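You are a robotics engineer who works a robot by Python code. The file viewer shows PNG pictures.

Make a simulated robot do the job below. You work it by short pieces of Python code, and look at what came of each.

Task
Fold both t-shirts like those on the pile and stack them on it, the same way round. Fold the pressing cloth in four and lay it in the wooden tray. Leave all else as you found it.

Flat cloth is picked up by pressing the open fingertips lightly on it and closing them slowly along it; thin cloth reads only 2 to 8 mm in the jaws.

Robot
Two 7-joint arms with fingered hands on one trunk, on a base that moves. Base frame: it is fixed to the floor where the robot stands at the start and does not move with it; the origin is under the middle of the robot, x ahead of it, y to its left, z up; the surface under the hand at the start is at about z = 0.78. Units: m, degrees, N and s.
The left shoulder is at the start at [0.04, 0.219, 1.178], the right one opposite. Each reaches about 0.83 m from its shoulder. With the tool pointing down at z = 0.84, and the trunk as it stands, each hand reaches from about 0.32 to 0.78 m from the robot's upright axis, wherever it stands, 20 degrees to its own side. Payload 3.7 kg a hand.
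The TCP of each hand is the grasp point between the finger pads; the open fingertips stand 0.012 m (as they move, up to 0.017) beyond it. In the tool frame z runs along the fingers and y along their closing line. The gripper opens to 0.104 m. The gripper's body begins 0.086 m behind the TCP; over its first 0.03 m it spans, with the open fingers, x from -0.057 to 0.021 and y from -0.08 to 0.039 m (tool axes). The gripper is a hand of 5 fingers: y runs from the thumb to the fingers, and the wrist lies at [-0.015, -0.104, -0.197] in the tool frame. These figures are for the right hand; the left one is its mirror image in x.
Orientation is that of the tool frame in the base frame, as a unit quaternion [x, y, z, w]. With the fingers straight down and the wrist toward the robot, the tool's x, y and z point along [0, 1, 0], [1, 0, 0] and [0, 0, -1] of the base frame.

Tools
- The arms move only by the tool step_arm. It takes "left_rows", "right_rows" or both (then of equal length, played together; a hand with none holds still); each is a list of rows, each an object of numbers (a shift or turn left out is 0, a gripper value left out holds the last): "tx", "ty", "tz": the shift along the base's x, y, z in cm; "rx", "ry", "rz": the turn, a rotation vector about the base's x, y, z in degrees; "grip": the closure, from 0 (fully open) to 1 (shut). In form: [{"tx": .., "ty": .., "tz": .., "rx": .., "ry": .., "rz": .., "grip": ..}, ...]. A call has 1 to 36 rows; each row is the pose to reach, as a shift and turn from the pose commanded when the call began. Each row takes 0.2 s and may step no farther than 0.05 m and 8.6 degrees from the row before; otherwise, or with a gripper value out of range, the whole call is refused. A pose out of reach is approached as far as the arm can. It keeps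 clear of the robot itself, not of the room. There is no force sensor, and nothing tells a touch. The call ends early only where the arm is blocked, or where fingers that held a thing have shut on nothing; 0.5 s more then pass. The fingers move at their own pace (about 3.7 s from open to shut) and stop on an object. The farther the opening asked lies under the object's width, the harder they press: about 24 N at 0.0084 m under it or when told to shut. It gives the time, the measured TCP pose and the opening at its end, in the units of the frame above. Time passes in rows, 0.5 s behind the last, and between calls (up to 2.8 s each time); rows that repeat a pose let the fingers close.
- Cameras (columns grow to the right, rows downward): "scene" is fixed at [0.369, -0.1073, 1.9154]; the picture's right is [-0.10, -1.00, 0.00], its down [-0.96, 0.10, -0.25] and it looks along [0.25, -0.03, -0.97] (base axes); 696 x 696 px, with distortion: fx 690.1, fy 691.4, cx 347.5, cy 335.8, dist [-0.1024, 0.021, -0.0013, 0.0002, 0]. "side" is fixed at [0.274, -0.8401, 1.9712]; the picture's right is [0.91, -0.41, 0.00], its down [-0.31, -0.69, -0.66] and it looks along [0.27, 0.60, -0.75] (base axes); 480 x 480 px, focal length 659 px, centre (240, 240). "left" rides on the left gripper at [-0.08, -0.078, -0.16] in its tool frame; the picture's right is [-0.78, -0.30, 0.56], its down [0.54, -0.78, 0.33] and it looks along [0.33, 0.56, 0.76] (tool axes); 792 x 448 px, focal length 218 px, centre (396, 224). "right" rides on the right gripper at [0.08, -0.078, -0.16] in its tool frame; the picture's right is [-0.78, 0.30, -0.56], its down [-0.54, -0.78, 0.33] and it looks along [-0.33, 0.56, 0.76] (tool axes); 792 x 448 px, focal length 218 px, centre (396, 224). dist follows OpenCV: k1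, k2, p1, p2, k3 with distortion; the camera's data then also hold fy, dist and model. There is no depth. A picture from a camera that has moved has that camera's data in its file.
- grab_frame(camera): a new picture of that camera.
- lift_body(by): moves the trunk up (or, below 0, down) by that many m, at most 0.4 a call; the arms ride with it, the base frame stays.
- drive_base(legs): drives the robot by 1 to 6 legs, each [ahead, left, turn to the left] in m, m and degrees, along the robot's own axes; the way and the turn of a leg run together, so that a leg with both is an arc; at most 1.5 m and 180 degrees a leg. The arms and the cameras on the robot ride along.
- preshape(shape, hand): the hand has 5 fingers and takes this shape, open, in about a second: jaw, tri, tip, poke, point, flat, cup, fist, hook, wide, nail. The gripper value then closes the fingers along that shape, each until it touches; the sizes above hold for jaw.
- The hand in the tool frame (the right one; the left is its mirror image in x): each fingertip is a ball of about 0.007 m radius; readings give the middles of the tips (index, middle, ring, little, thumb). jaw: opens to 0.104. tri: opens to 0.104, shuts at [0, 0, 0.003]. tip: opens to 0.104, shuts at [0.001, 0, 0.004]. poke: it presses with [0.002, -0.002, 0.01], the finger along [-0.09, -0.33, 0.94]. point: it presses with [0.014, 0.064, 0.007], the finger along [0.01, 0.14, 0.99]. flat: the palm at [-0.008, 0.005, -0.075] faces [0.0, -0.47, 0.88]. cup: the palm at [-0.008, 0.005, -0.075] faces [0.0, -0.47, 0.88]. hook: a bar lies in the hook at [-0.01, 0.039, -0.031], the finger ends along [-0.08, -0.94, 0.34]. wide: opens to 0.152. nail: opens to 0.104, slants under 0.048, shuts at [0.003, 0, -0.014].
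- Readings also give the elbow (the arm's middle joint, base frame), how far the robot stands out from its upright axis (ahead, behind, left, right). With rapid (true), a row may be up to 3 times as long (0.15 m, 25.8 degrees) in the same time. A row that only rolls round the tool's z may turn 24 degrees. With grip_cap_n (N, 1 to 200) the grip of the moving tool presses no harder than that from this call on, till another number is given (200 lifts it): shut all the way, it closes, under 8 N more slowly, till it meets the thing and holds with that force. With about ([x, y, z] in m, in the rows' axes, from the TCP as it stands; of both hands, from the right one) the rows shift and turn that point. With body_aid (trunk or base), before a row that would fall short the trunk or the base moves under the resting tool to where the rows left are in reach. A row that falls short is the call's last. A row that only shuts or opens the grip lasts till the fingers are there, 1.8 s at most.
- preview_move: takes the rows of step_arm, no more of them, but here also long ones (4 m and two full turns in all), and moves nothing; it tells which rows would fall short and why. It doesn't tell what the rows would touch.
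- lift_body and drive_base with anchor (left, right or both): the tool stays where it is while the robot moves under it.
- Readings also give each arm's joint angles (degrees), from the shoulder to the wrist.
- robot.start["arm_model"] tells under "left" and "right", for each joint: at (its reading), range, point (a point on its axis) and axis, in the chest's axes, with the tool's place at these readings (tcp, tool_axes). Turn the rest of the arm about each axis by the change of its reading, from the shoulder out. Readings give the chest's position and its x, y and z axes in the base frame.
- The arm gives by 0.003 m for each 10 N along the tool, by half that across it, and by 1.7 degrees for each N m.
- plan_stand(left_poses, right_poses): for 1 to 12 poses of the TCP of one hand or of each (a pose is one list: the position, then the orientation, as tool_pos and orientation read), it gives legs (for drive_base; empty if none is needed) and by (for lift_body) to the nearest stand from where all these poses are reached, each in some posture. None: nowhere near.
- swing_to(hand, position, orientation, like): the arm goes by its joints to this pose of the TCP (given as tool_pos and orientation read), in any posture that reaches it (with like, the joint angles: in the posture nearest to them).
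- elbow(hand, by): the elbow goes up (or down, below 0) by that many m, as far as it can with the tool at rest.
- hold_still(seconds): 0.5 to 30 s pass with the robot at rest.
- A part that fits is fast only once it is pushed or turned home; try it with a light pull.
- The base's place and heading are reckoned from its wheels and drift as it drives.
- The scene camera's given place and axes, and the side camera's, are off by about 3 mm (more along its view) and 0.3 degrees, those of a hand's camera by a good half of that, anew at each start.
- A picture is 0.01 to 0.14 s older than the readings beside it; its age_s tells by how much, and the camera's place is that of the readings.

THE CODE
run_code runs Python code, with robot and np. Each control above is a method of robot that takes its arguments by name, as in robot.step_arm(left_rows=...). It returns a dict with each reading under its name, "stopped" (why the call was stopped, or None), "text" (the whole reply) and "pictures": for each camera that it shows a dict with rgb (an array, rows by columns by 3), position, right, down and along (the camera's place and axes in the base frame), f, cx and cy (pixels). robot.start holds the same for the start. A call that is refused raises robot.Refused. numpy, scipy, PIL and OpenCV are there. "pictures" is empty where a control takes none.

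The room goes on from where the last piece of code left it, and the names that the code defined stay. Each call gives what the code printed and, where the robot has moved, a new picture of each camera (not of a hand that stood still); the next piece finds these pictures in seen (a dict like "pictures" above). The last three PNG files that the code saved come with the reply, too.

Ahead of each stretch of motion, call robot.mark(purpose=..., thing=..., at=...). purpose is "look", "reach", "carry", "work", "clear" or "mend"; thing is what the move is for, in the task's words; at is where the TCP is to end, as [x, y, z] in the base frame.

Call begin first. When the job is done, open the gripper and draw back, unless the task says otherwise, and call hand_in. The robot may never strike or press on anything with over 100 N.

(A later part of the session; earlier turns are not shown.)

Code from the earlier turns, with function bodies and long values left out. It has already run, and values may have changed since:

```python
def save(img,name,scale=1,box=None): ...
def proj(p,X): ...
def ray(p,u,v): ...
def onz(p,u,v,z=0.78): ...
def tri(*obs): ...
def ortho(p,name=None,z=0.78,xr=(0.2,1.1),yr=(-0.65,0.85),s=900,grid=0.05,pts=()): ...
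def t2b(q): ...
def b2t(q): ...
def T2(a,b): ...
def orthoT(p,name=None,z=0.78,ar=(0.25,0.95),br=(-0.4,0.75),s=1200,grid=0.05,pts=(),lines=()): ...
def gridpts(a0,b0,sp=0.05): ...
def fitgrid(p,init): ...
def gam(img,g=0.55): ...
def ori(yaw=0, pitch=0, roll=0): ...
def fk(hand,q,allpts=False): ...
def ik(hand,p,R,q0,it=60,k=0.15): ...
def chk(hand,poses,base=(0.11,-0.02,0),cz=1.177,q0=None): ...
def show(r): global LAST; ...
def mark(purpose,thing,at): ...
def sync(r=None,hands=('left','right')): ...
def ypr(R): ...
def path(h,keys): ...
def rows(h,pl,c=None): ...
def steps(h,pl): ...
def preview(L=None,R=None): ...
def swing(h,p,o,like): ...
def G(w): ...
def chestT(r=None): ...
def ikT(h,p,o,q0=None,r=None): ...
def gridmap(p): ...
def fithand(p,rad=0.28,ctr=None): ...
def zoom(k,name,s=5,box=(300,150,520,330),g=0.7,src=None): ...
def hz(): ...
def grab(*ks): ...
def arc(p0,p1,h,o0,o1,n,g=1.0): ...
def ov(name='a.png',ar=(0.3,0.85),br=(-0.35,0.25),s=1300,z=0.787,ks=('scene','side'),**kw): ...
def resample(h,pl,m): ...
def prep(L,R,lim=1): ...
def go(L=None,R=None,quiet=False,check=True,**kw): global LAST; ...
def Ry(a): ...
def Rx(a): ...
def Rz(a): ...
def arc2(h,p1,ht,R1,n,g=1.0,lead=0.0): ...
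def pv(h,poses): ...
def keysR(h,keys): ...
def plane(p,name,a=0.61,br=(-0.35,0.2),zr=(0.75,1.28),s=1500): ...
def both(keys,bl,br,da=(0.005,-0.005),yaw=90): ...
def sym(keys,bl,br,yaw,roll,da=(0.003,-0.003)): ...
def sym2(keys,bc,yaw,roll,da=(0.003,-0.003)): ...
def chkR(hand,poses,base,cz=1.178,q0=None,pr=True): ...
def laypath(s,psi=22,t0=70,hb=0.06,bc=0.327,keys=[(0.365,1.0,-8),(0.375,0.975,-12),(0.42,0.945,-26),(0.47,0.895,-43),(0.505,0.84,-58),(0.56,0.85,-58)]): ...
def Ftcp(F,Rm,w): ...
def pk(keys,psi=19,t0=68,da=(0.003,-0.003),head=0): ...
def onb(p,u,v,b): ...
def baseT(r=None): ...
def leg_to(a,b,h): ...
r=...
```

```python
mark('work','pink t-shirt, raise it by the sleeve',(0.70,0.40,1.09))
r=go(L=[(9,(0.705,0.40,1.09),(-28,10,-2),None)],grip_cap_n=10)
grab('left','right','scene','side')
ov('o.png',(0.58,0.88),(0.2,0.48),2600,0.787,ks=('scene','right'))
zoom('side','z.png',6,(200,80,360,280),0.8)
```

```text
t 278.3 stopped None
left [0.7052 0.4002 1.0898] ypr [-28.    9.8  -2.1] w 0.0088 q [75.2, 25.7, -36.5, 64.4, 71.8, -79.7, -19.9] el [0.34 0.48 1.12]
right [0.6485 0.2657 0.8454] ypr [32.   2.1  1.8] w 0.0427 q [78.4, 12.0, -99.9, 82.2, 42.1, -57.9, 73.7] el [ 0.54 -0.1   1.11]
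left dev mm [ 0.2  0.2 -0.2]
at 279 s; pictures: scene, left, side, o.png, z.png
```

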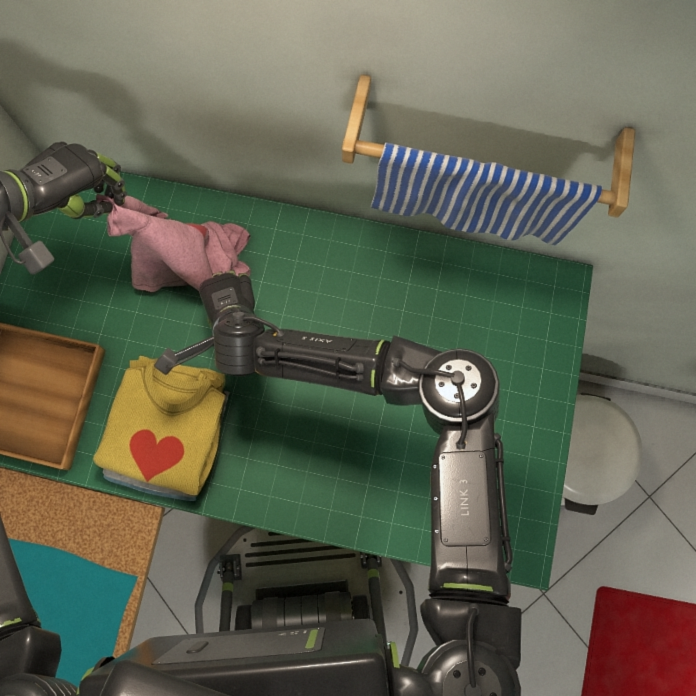

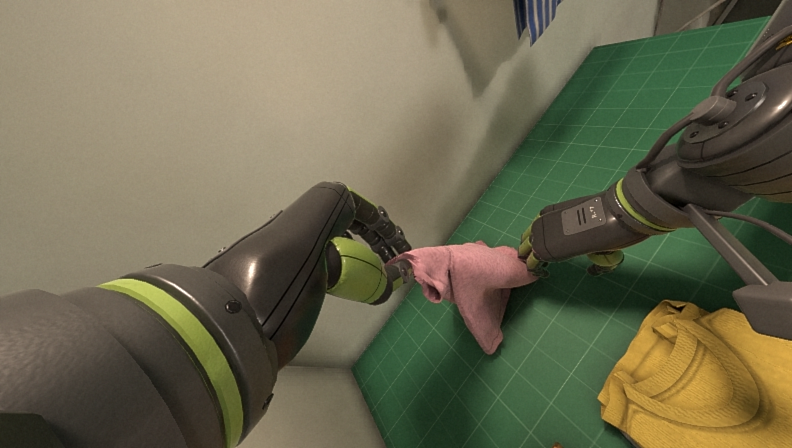

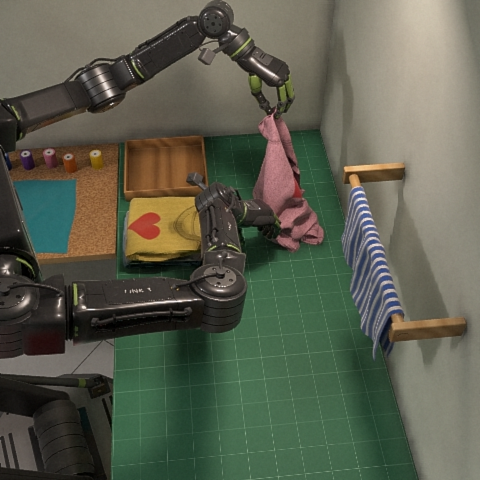

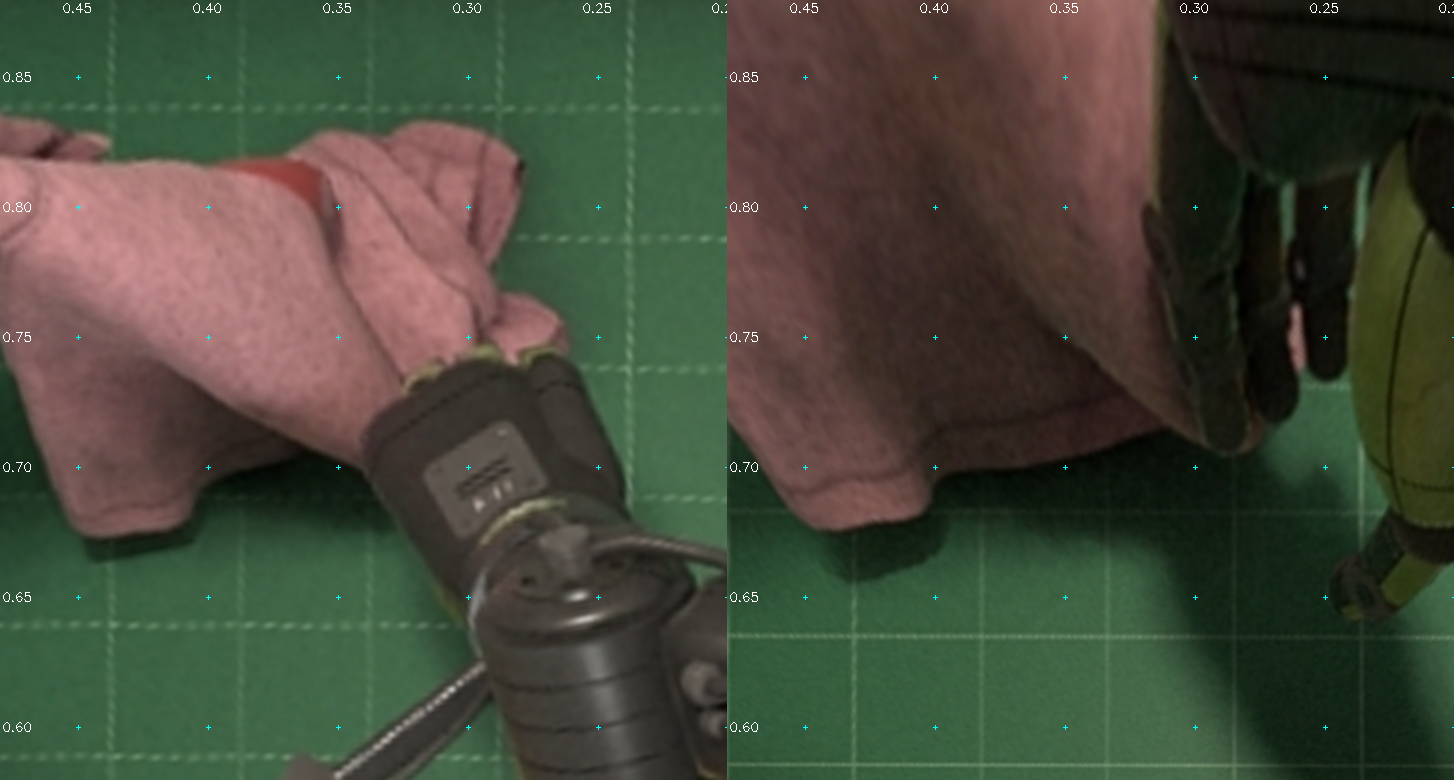

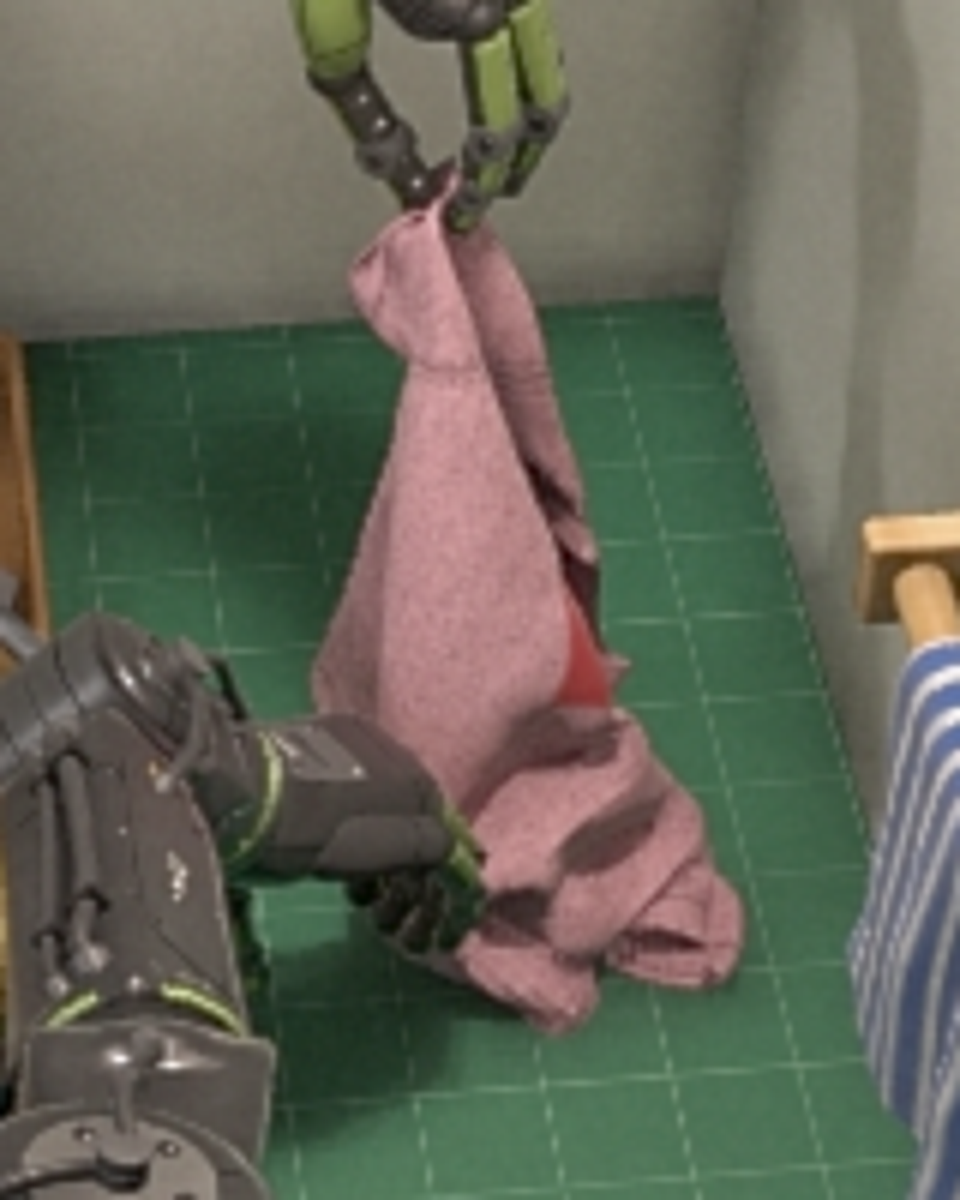

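```python
mark('reach','pink t-shirt, right hem corner',(0.70,0.21,0.85))
r=go(R=[(3,(0.645,0.235,0.852),(42,2,0),None),(8,(0.69,0.195,0.855),(68,2,-6),None)])
grab('left','right','scene','side')
ov('o.png',(0.58,0.88),(0.18,0.48),2600,0.787,ks=('scene','right'))
zoom('side','z.png',7,(230,140,350,270),0.8)
zoom('right','zr.png',6,(260,60,480,260),0.8)
```

```text
t 281.9 stopped None
left [0.7052 0.3998 1.0897] ypr [-28.    9.8  -2.1] w 0.0088 q [75.8, 26.3, -38.1, 64.4, 73.1, -78.9, -19.7] el [0.34 0.48 1.12]
right [0.6901 0.1943 0.8545] ypr [67.8  2.3 -6.3] w 0.0427 q [86.7, 25.0, -109.5, 82.4, 71.0, -31.4, 18.0] el [ 0.55 -0.17  1.15]
right dev mm [ 0.1 -0.7 -0.5]
at 282 s; pictures: scene, right, side, o.png, z.png, zr.png
```

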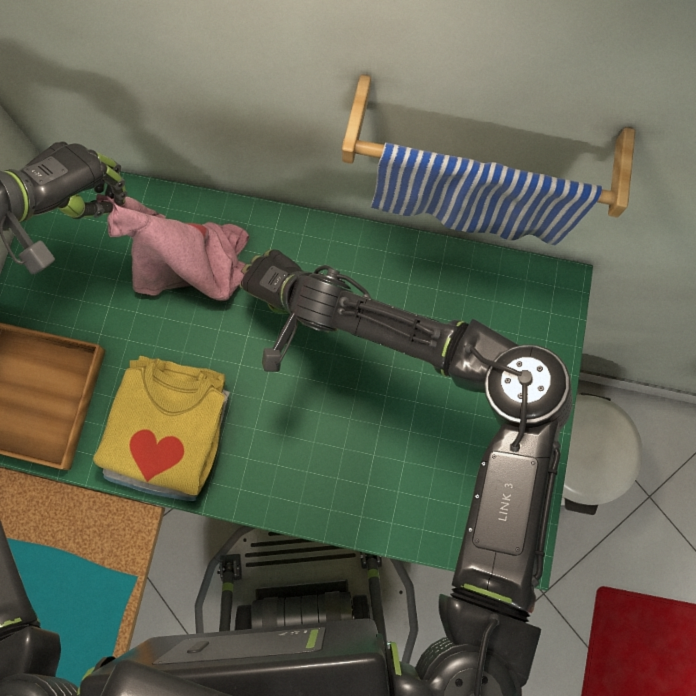

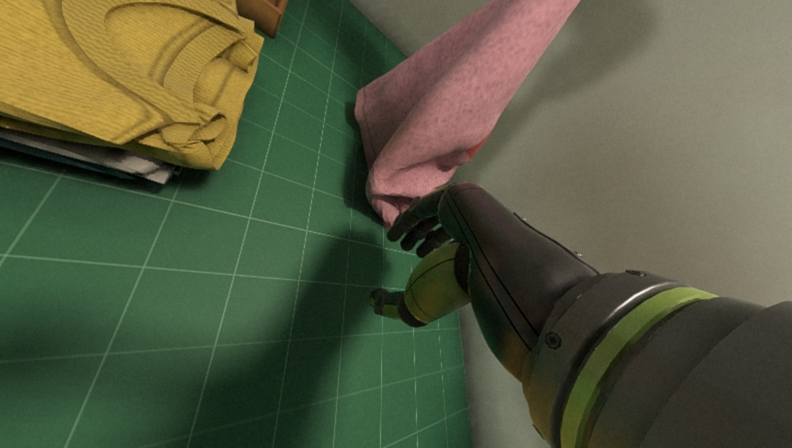

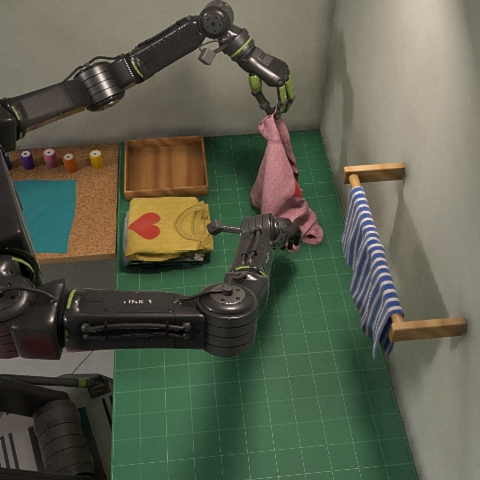

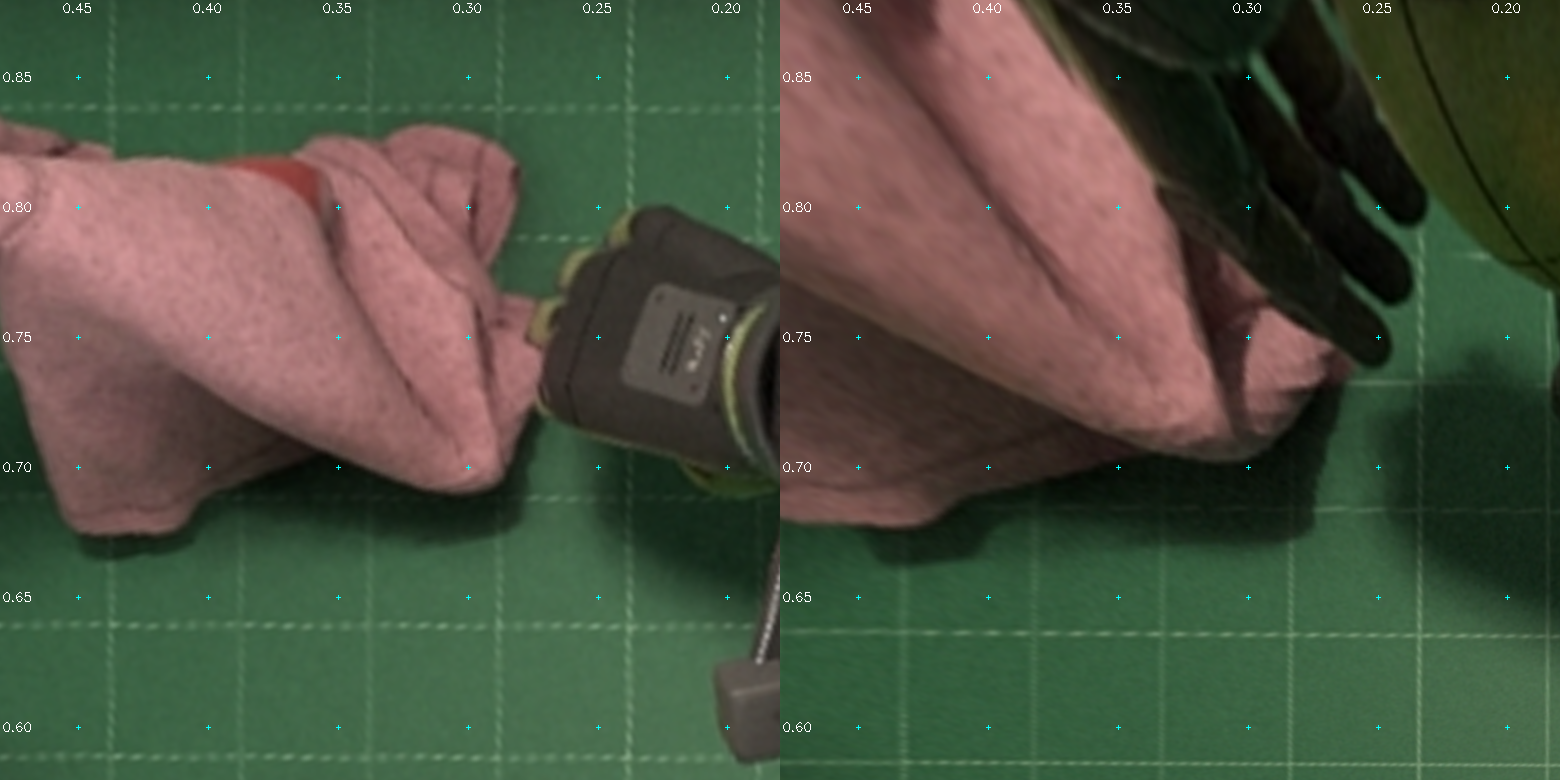

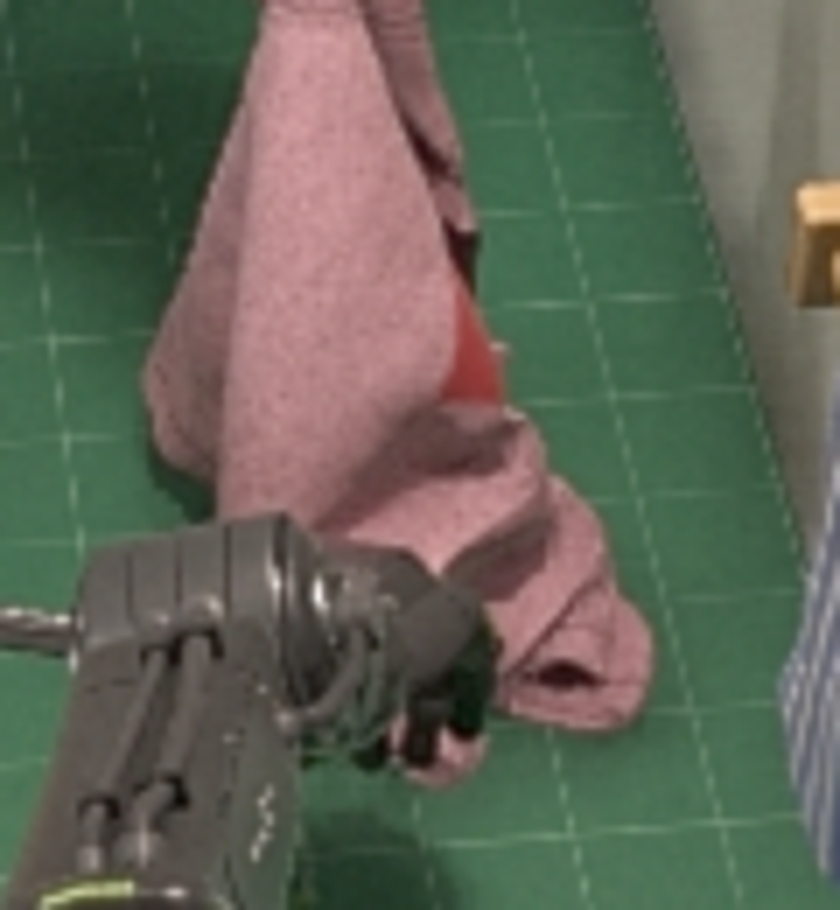

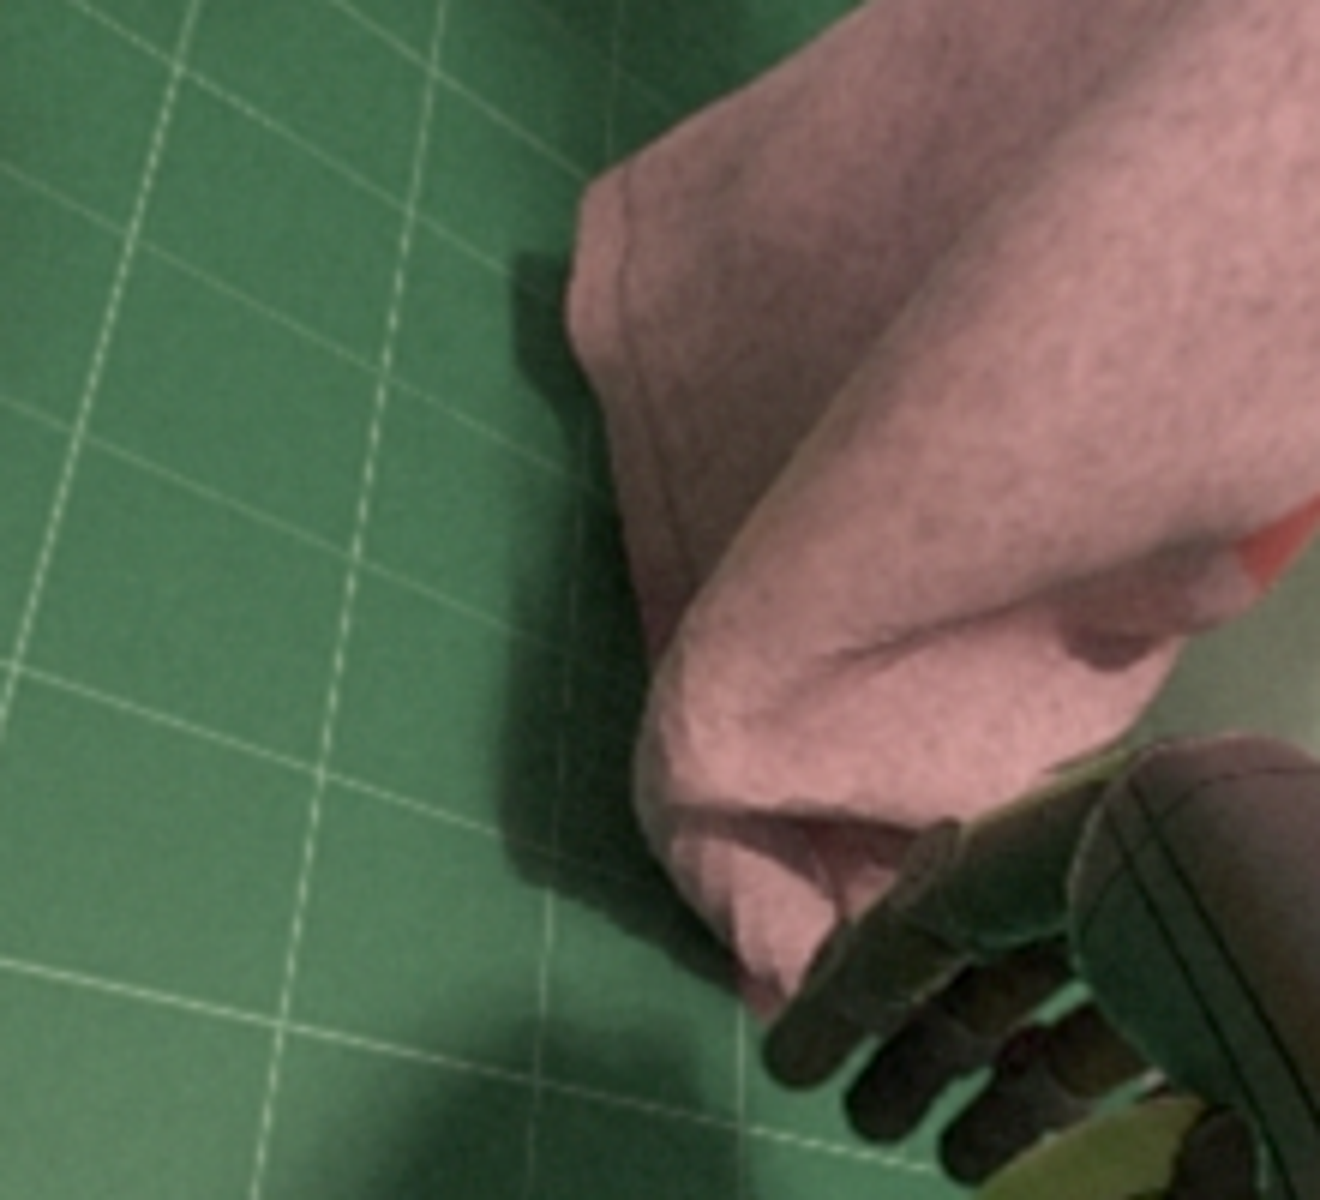

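```python
mark('work','pink t-shirt, raise it by the sleeve',(0.69,0.415,1.20))
r=go(L=[(8,(0.69,0.415,1.195),(-28,18,-2),None)],grip_cap_n=10)
grab('left','right','scene','side')
ov('o.png',(0.58,0.88),(0.18,0.48),2600,0.787,ks=('scene','right'))
zoom('side','z.png',5,(210,70,370,270),0.8)
zoom('right','zr.png',6,(300,60,520,260),0.8)
```

```text
t 283.8 stopped None
left [0.6908 0.4143 1.1953] ypr [-28.1  18.1  -2.2] w 0.0088 q [83.1, 28.1, -32.4, 64.5, 76.6, -82.4, -18.9] el [0.33 0.49 1.16]
right [0.69   0.1945 0.8546] ypr [67.8  2.3 -6.3] w 0.0427 q [86.7, 25.0, -109.5, 82.3, 71.0, -31.4, 18.0] el [ 0.55 -0.17  1.15]
left dev mm [ 0.8 -0.7  0.3]
at 284 s; pictures: scene, left, side, o.png, z.png, zr.png
```

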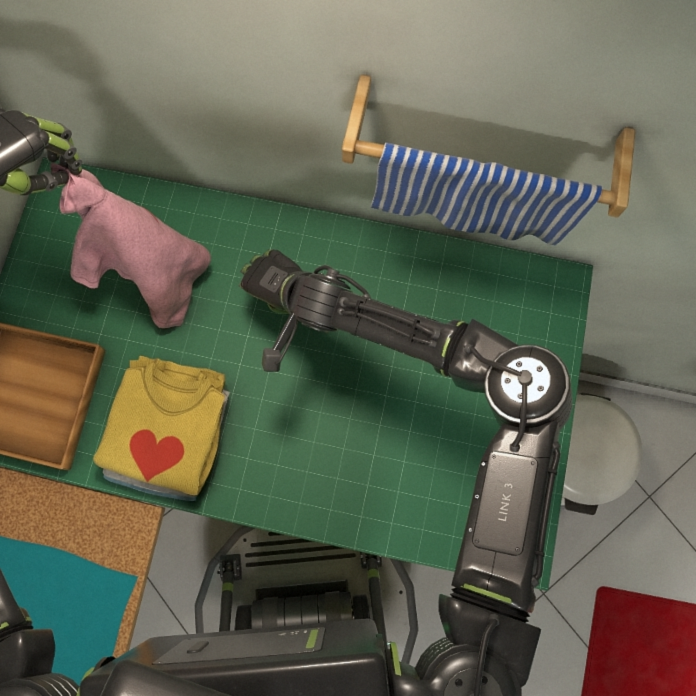

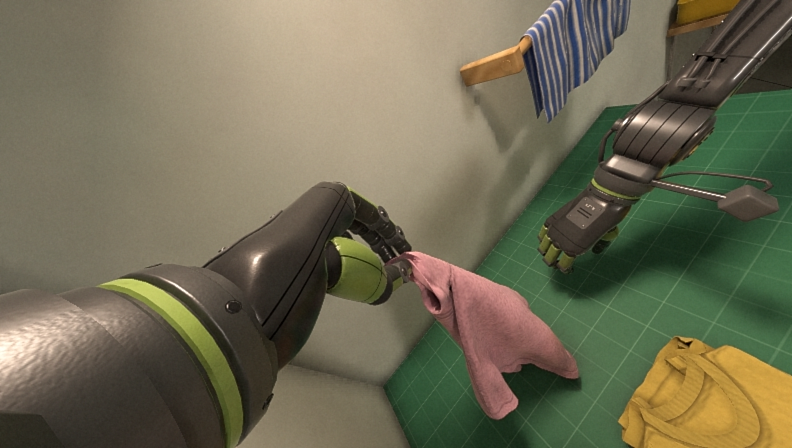

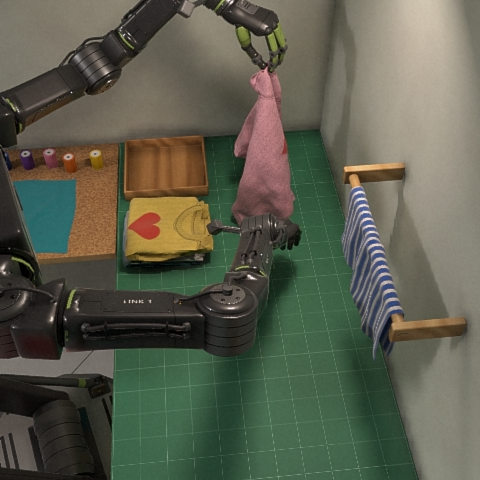

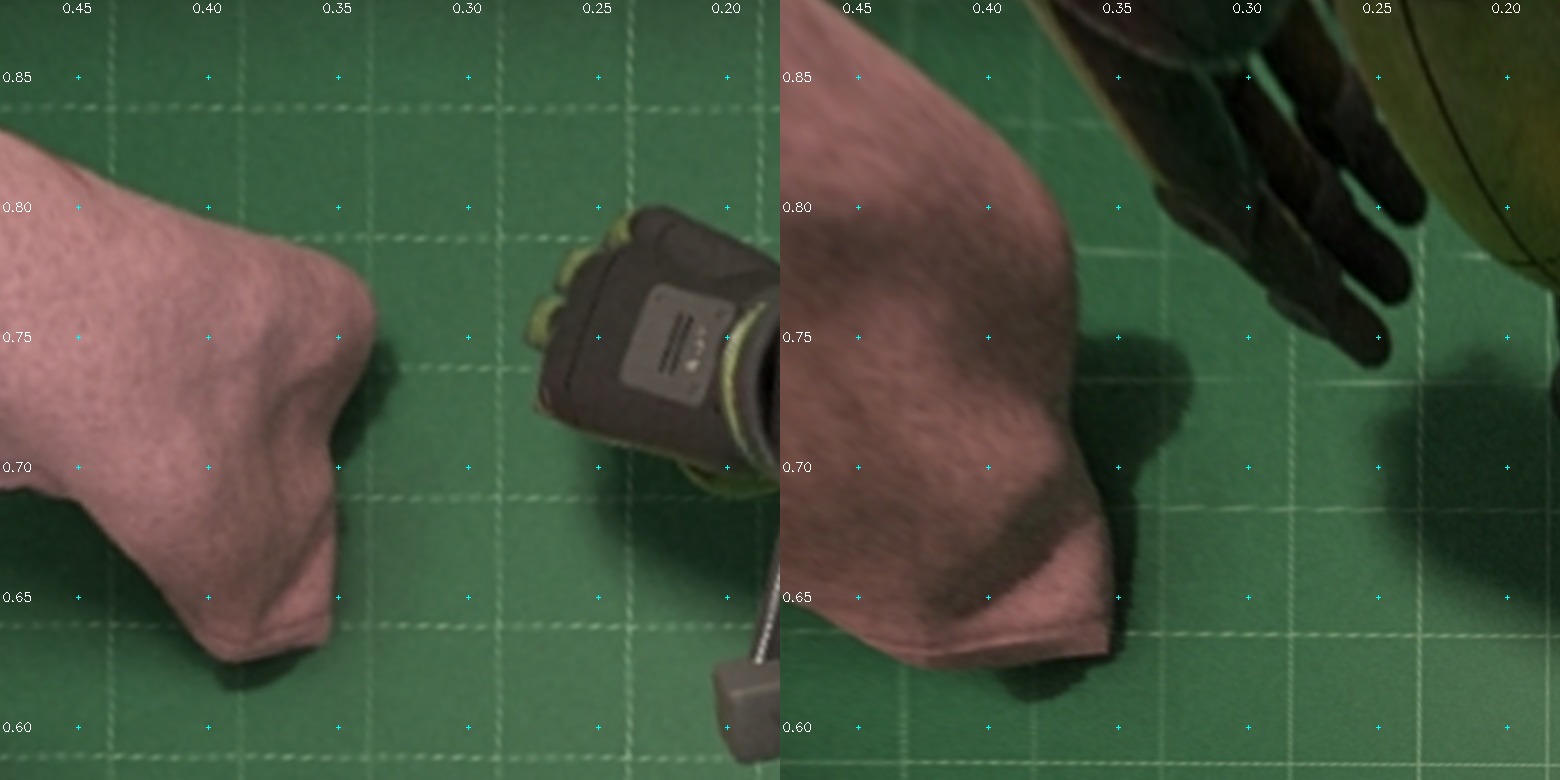

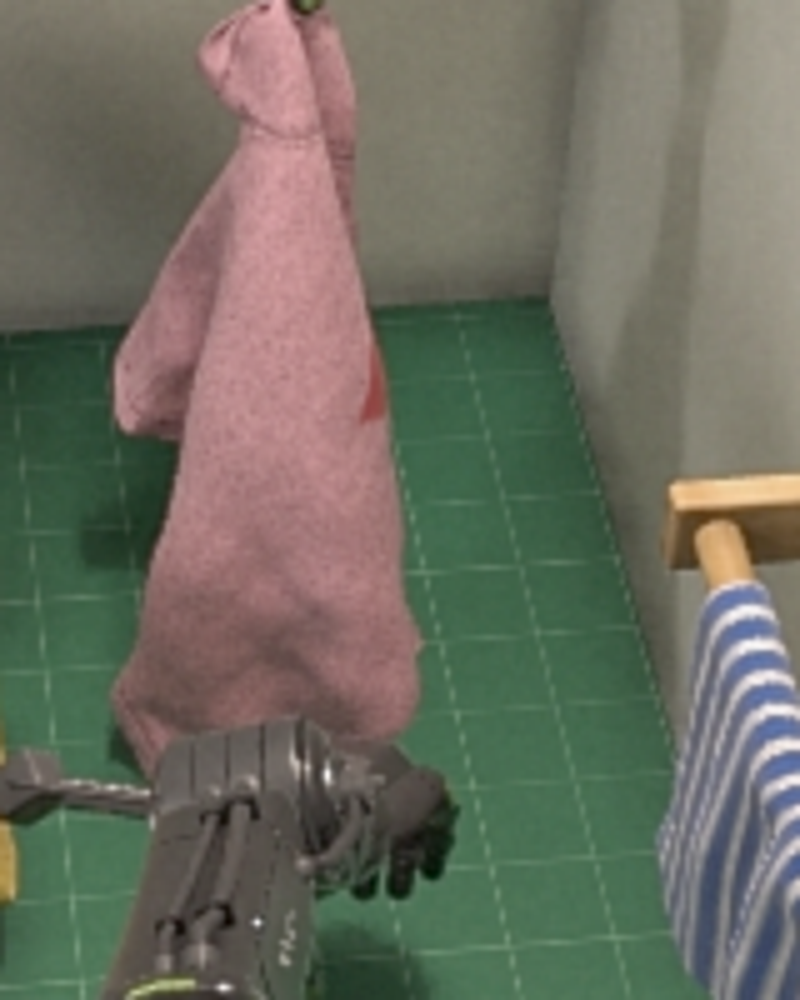

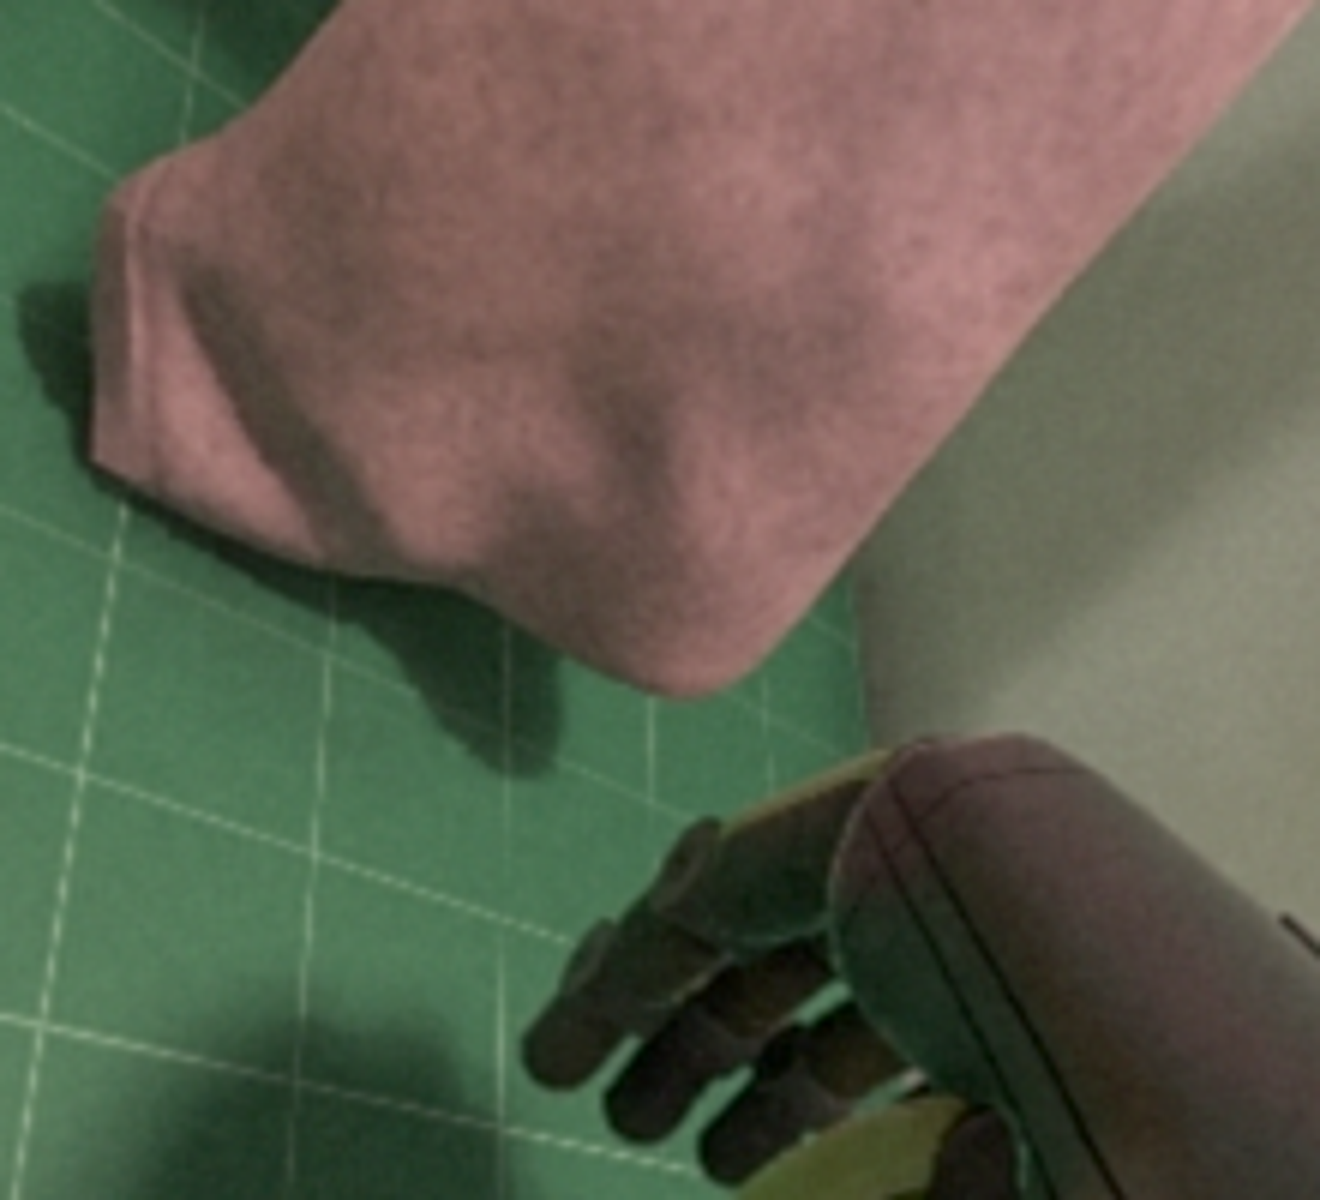

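```python
mark('reach','pink t-shirt, right hem corner',(0.64,0.37,0.794))
r=go(L=[(8,(0.685,0.46,1.135),(-28,14,-2),None)],R=[(8,(0.638,0.315,0.845),(72,2,-5),None)],grip_cap_n=10)
grab('left','right','scene','side')
ov('o.png',(0.56,0.80),(0.26,0.52),3000,0.787,ks=('scene','right'))
zoom('side','z.png',5,(210,70,370,270),0.8)
zoom('right','zr.png',6,(270,130,490,330),0.8)
```

```text
t 287.2 stopped None
left [0.6852 0.4603 1.1351] ypr [-28.   14.   -1.9] w 0.0088 q [78.5, 31.0, -32.4, 61.0, 77.1, -82.4, -26.6] el [0.32 0.5  1.14]
right [0.6376 0.3153 0.8447] ypr [71.9  1.9 -5.1] w 0.0427 q [83.5, 5.9, -107.4, 69.2, 72.1, -34.0, 19.7] el [ 0.54 -0.06  1.14]
left dev mm [0.2 0.3 0.1]
right dev mm [-0.4  0.3 -0.3]
at 288 s; pictures: scene, right, left, side, o.png, z.png, zr.png
```

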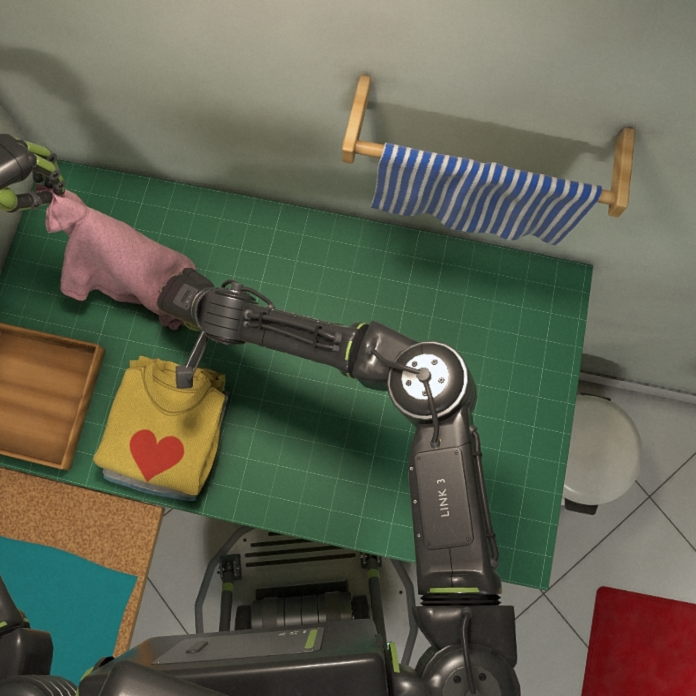

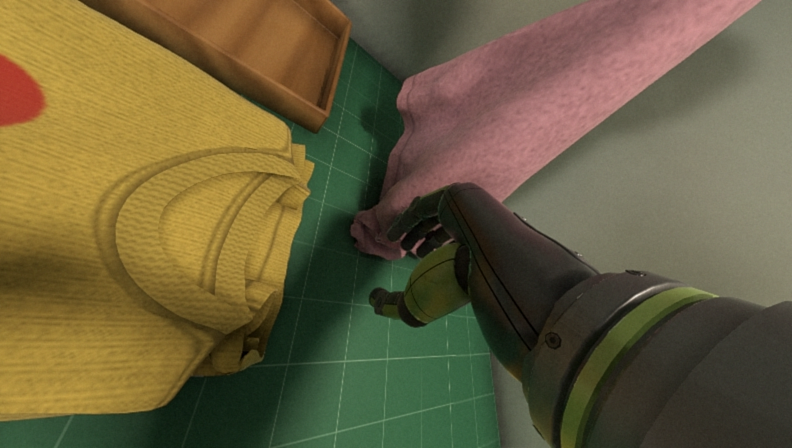

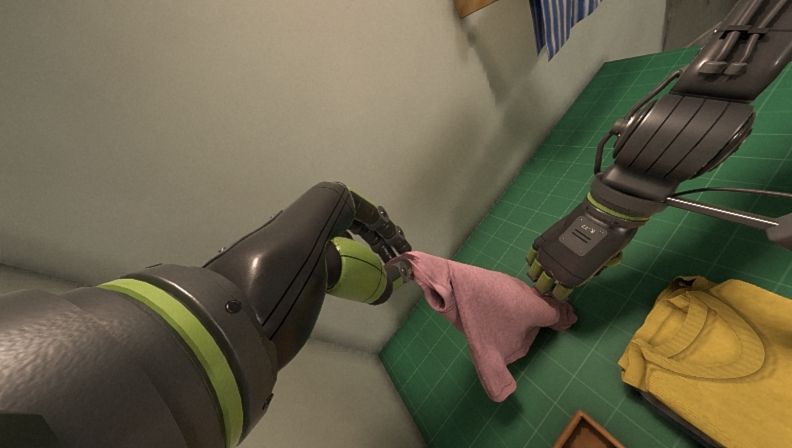

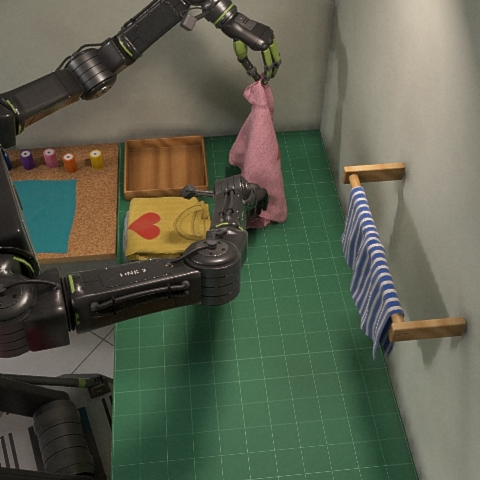

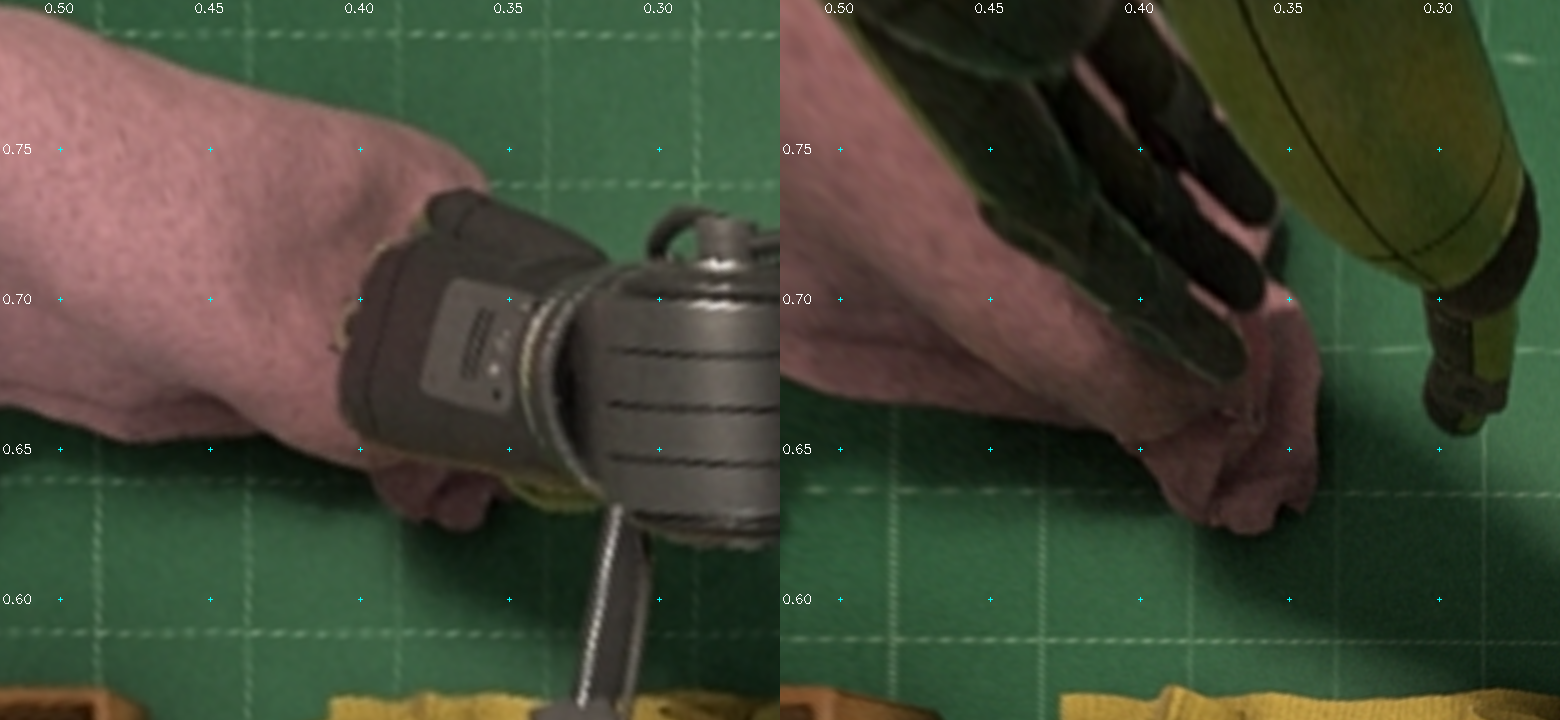

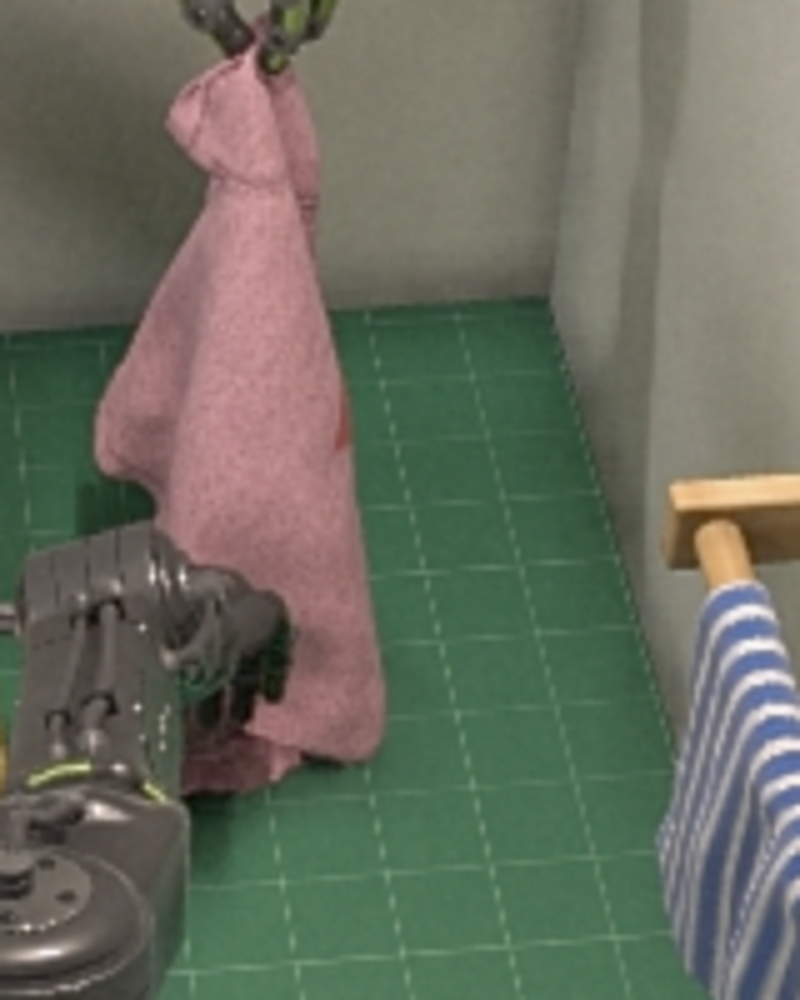

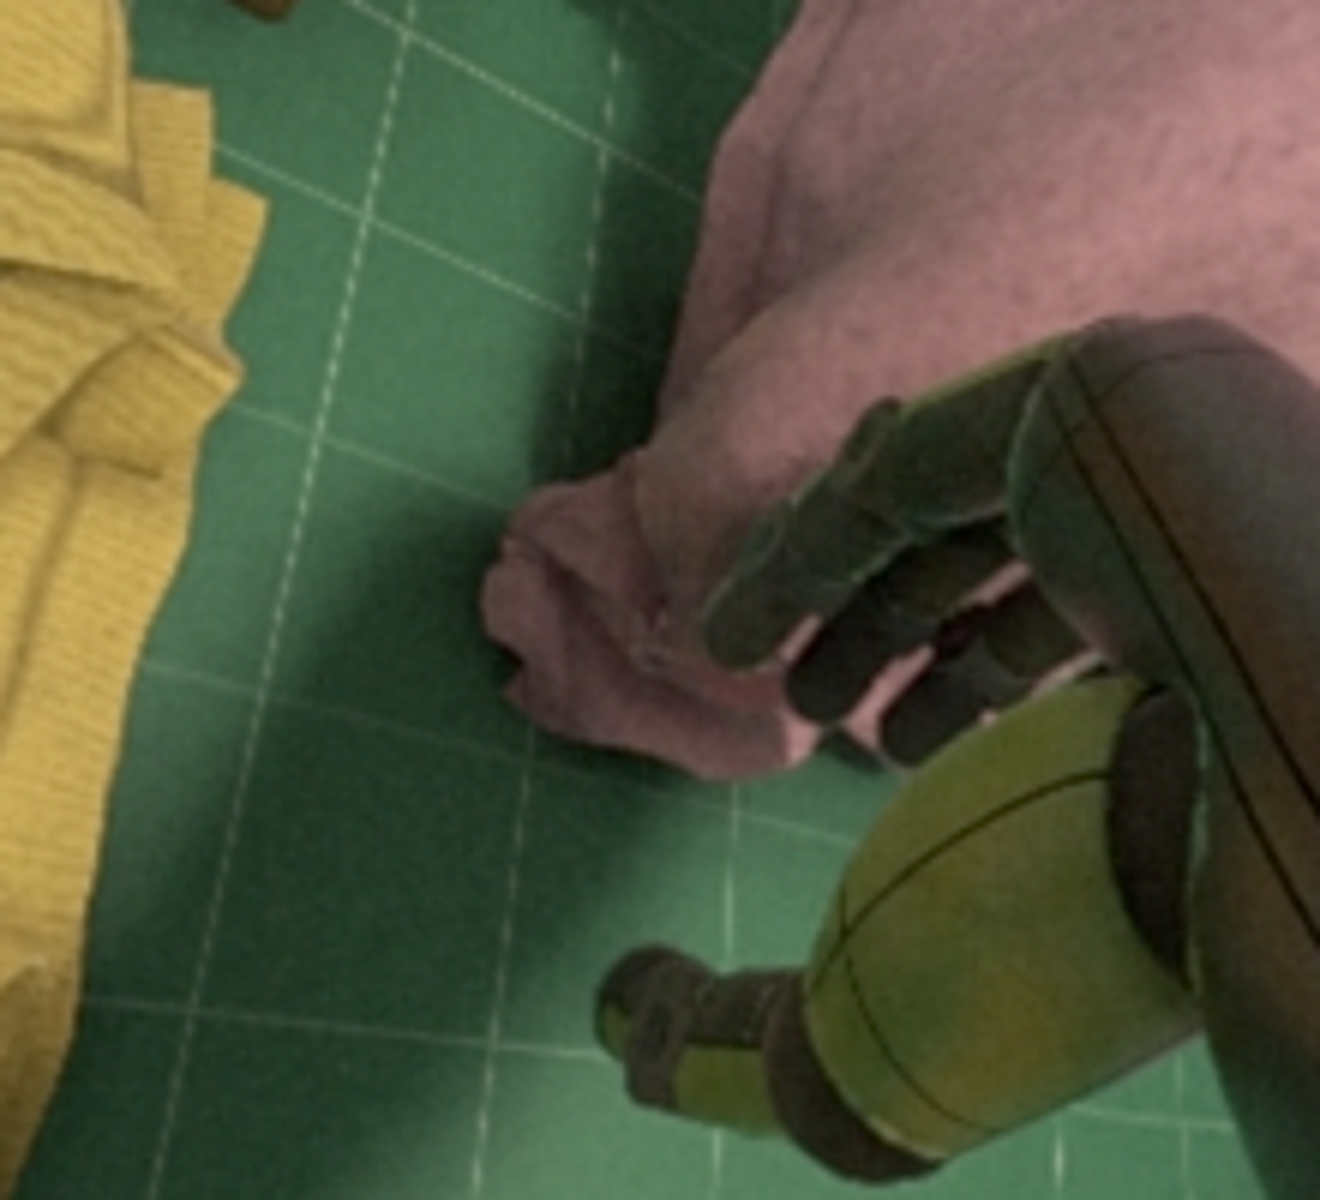

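```python
r=go(R=[(3,(0.637,0.348,0.825),(82,2,-7),G(0.036)),(7,(0.638,0.357,0.794),(84,3,-7),G(0.036))],grip_cap_n=10)
grab('left','right'); zoom('right','zr.png',6,(270,150,490,330),0.7); zoom('left','zl.png',6,(460,220,660,400),0.7)
```

```text
t 289.5 stopped None
left [0.685  0.4602 1.135 ] ypr [-28.   14.   -1.9] w 0.0088 q [78.6, 31.0, -32.4, 60.8, 77.1, -82.4, -26.7] el [0.32 0.5  1.14]
right [0.638  0.3568 0.7957] ypr [83.9  2.9 -7.1] w 0.0363 q [70.7, -3.6, -95.3, 47.7, 82.8, -33.8, -18.1] el [ 0.51 -0.02  1.07]
right dev mm [ 0.  -0.2  1.7]
at 290 s; pictures: scene, right, side, zr.png, zl.png
```

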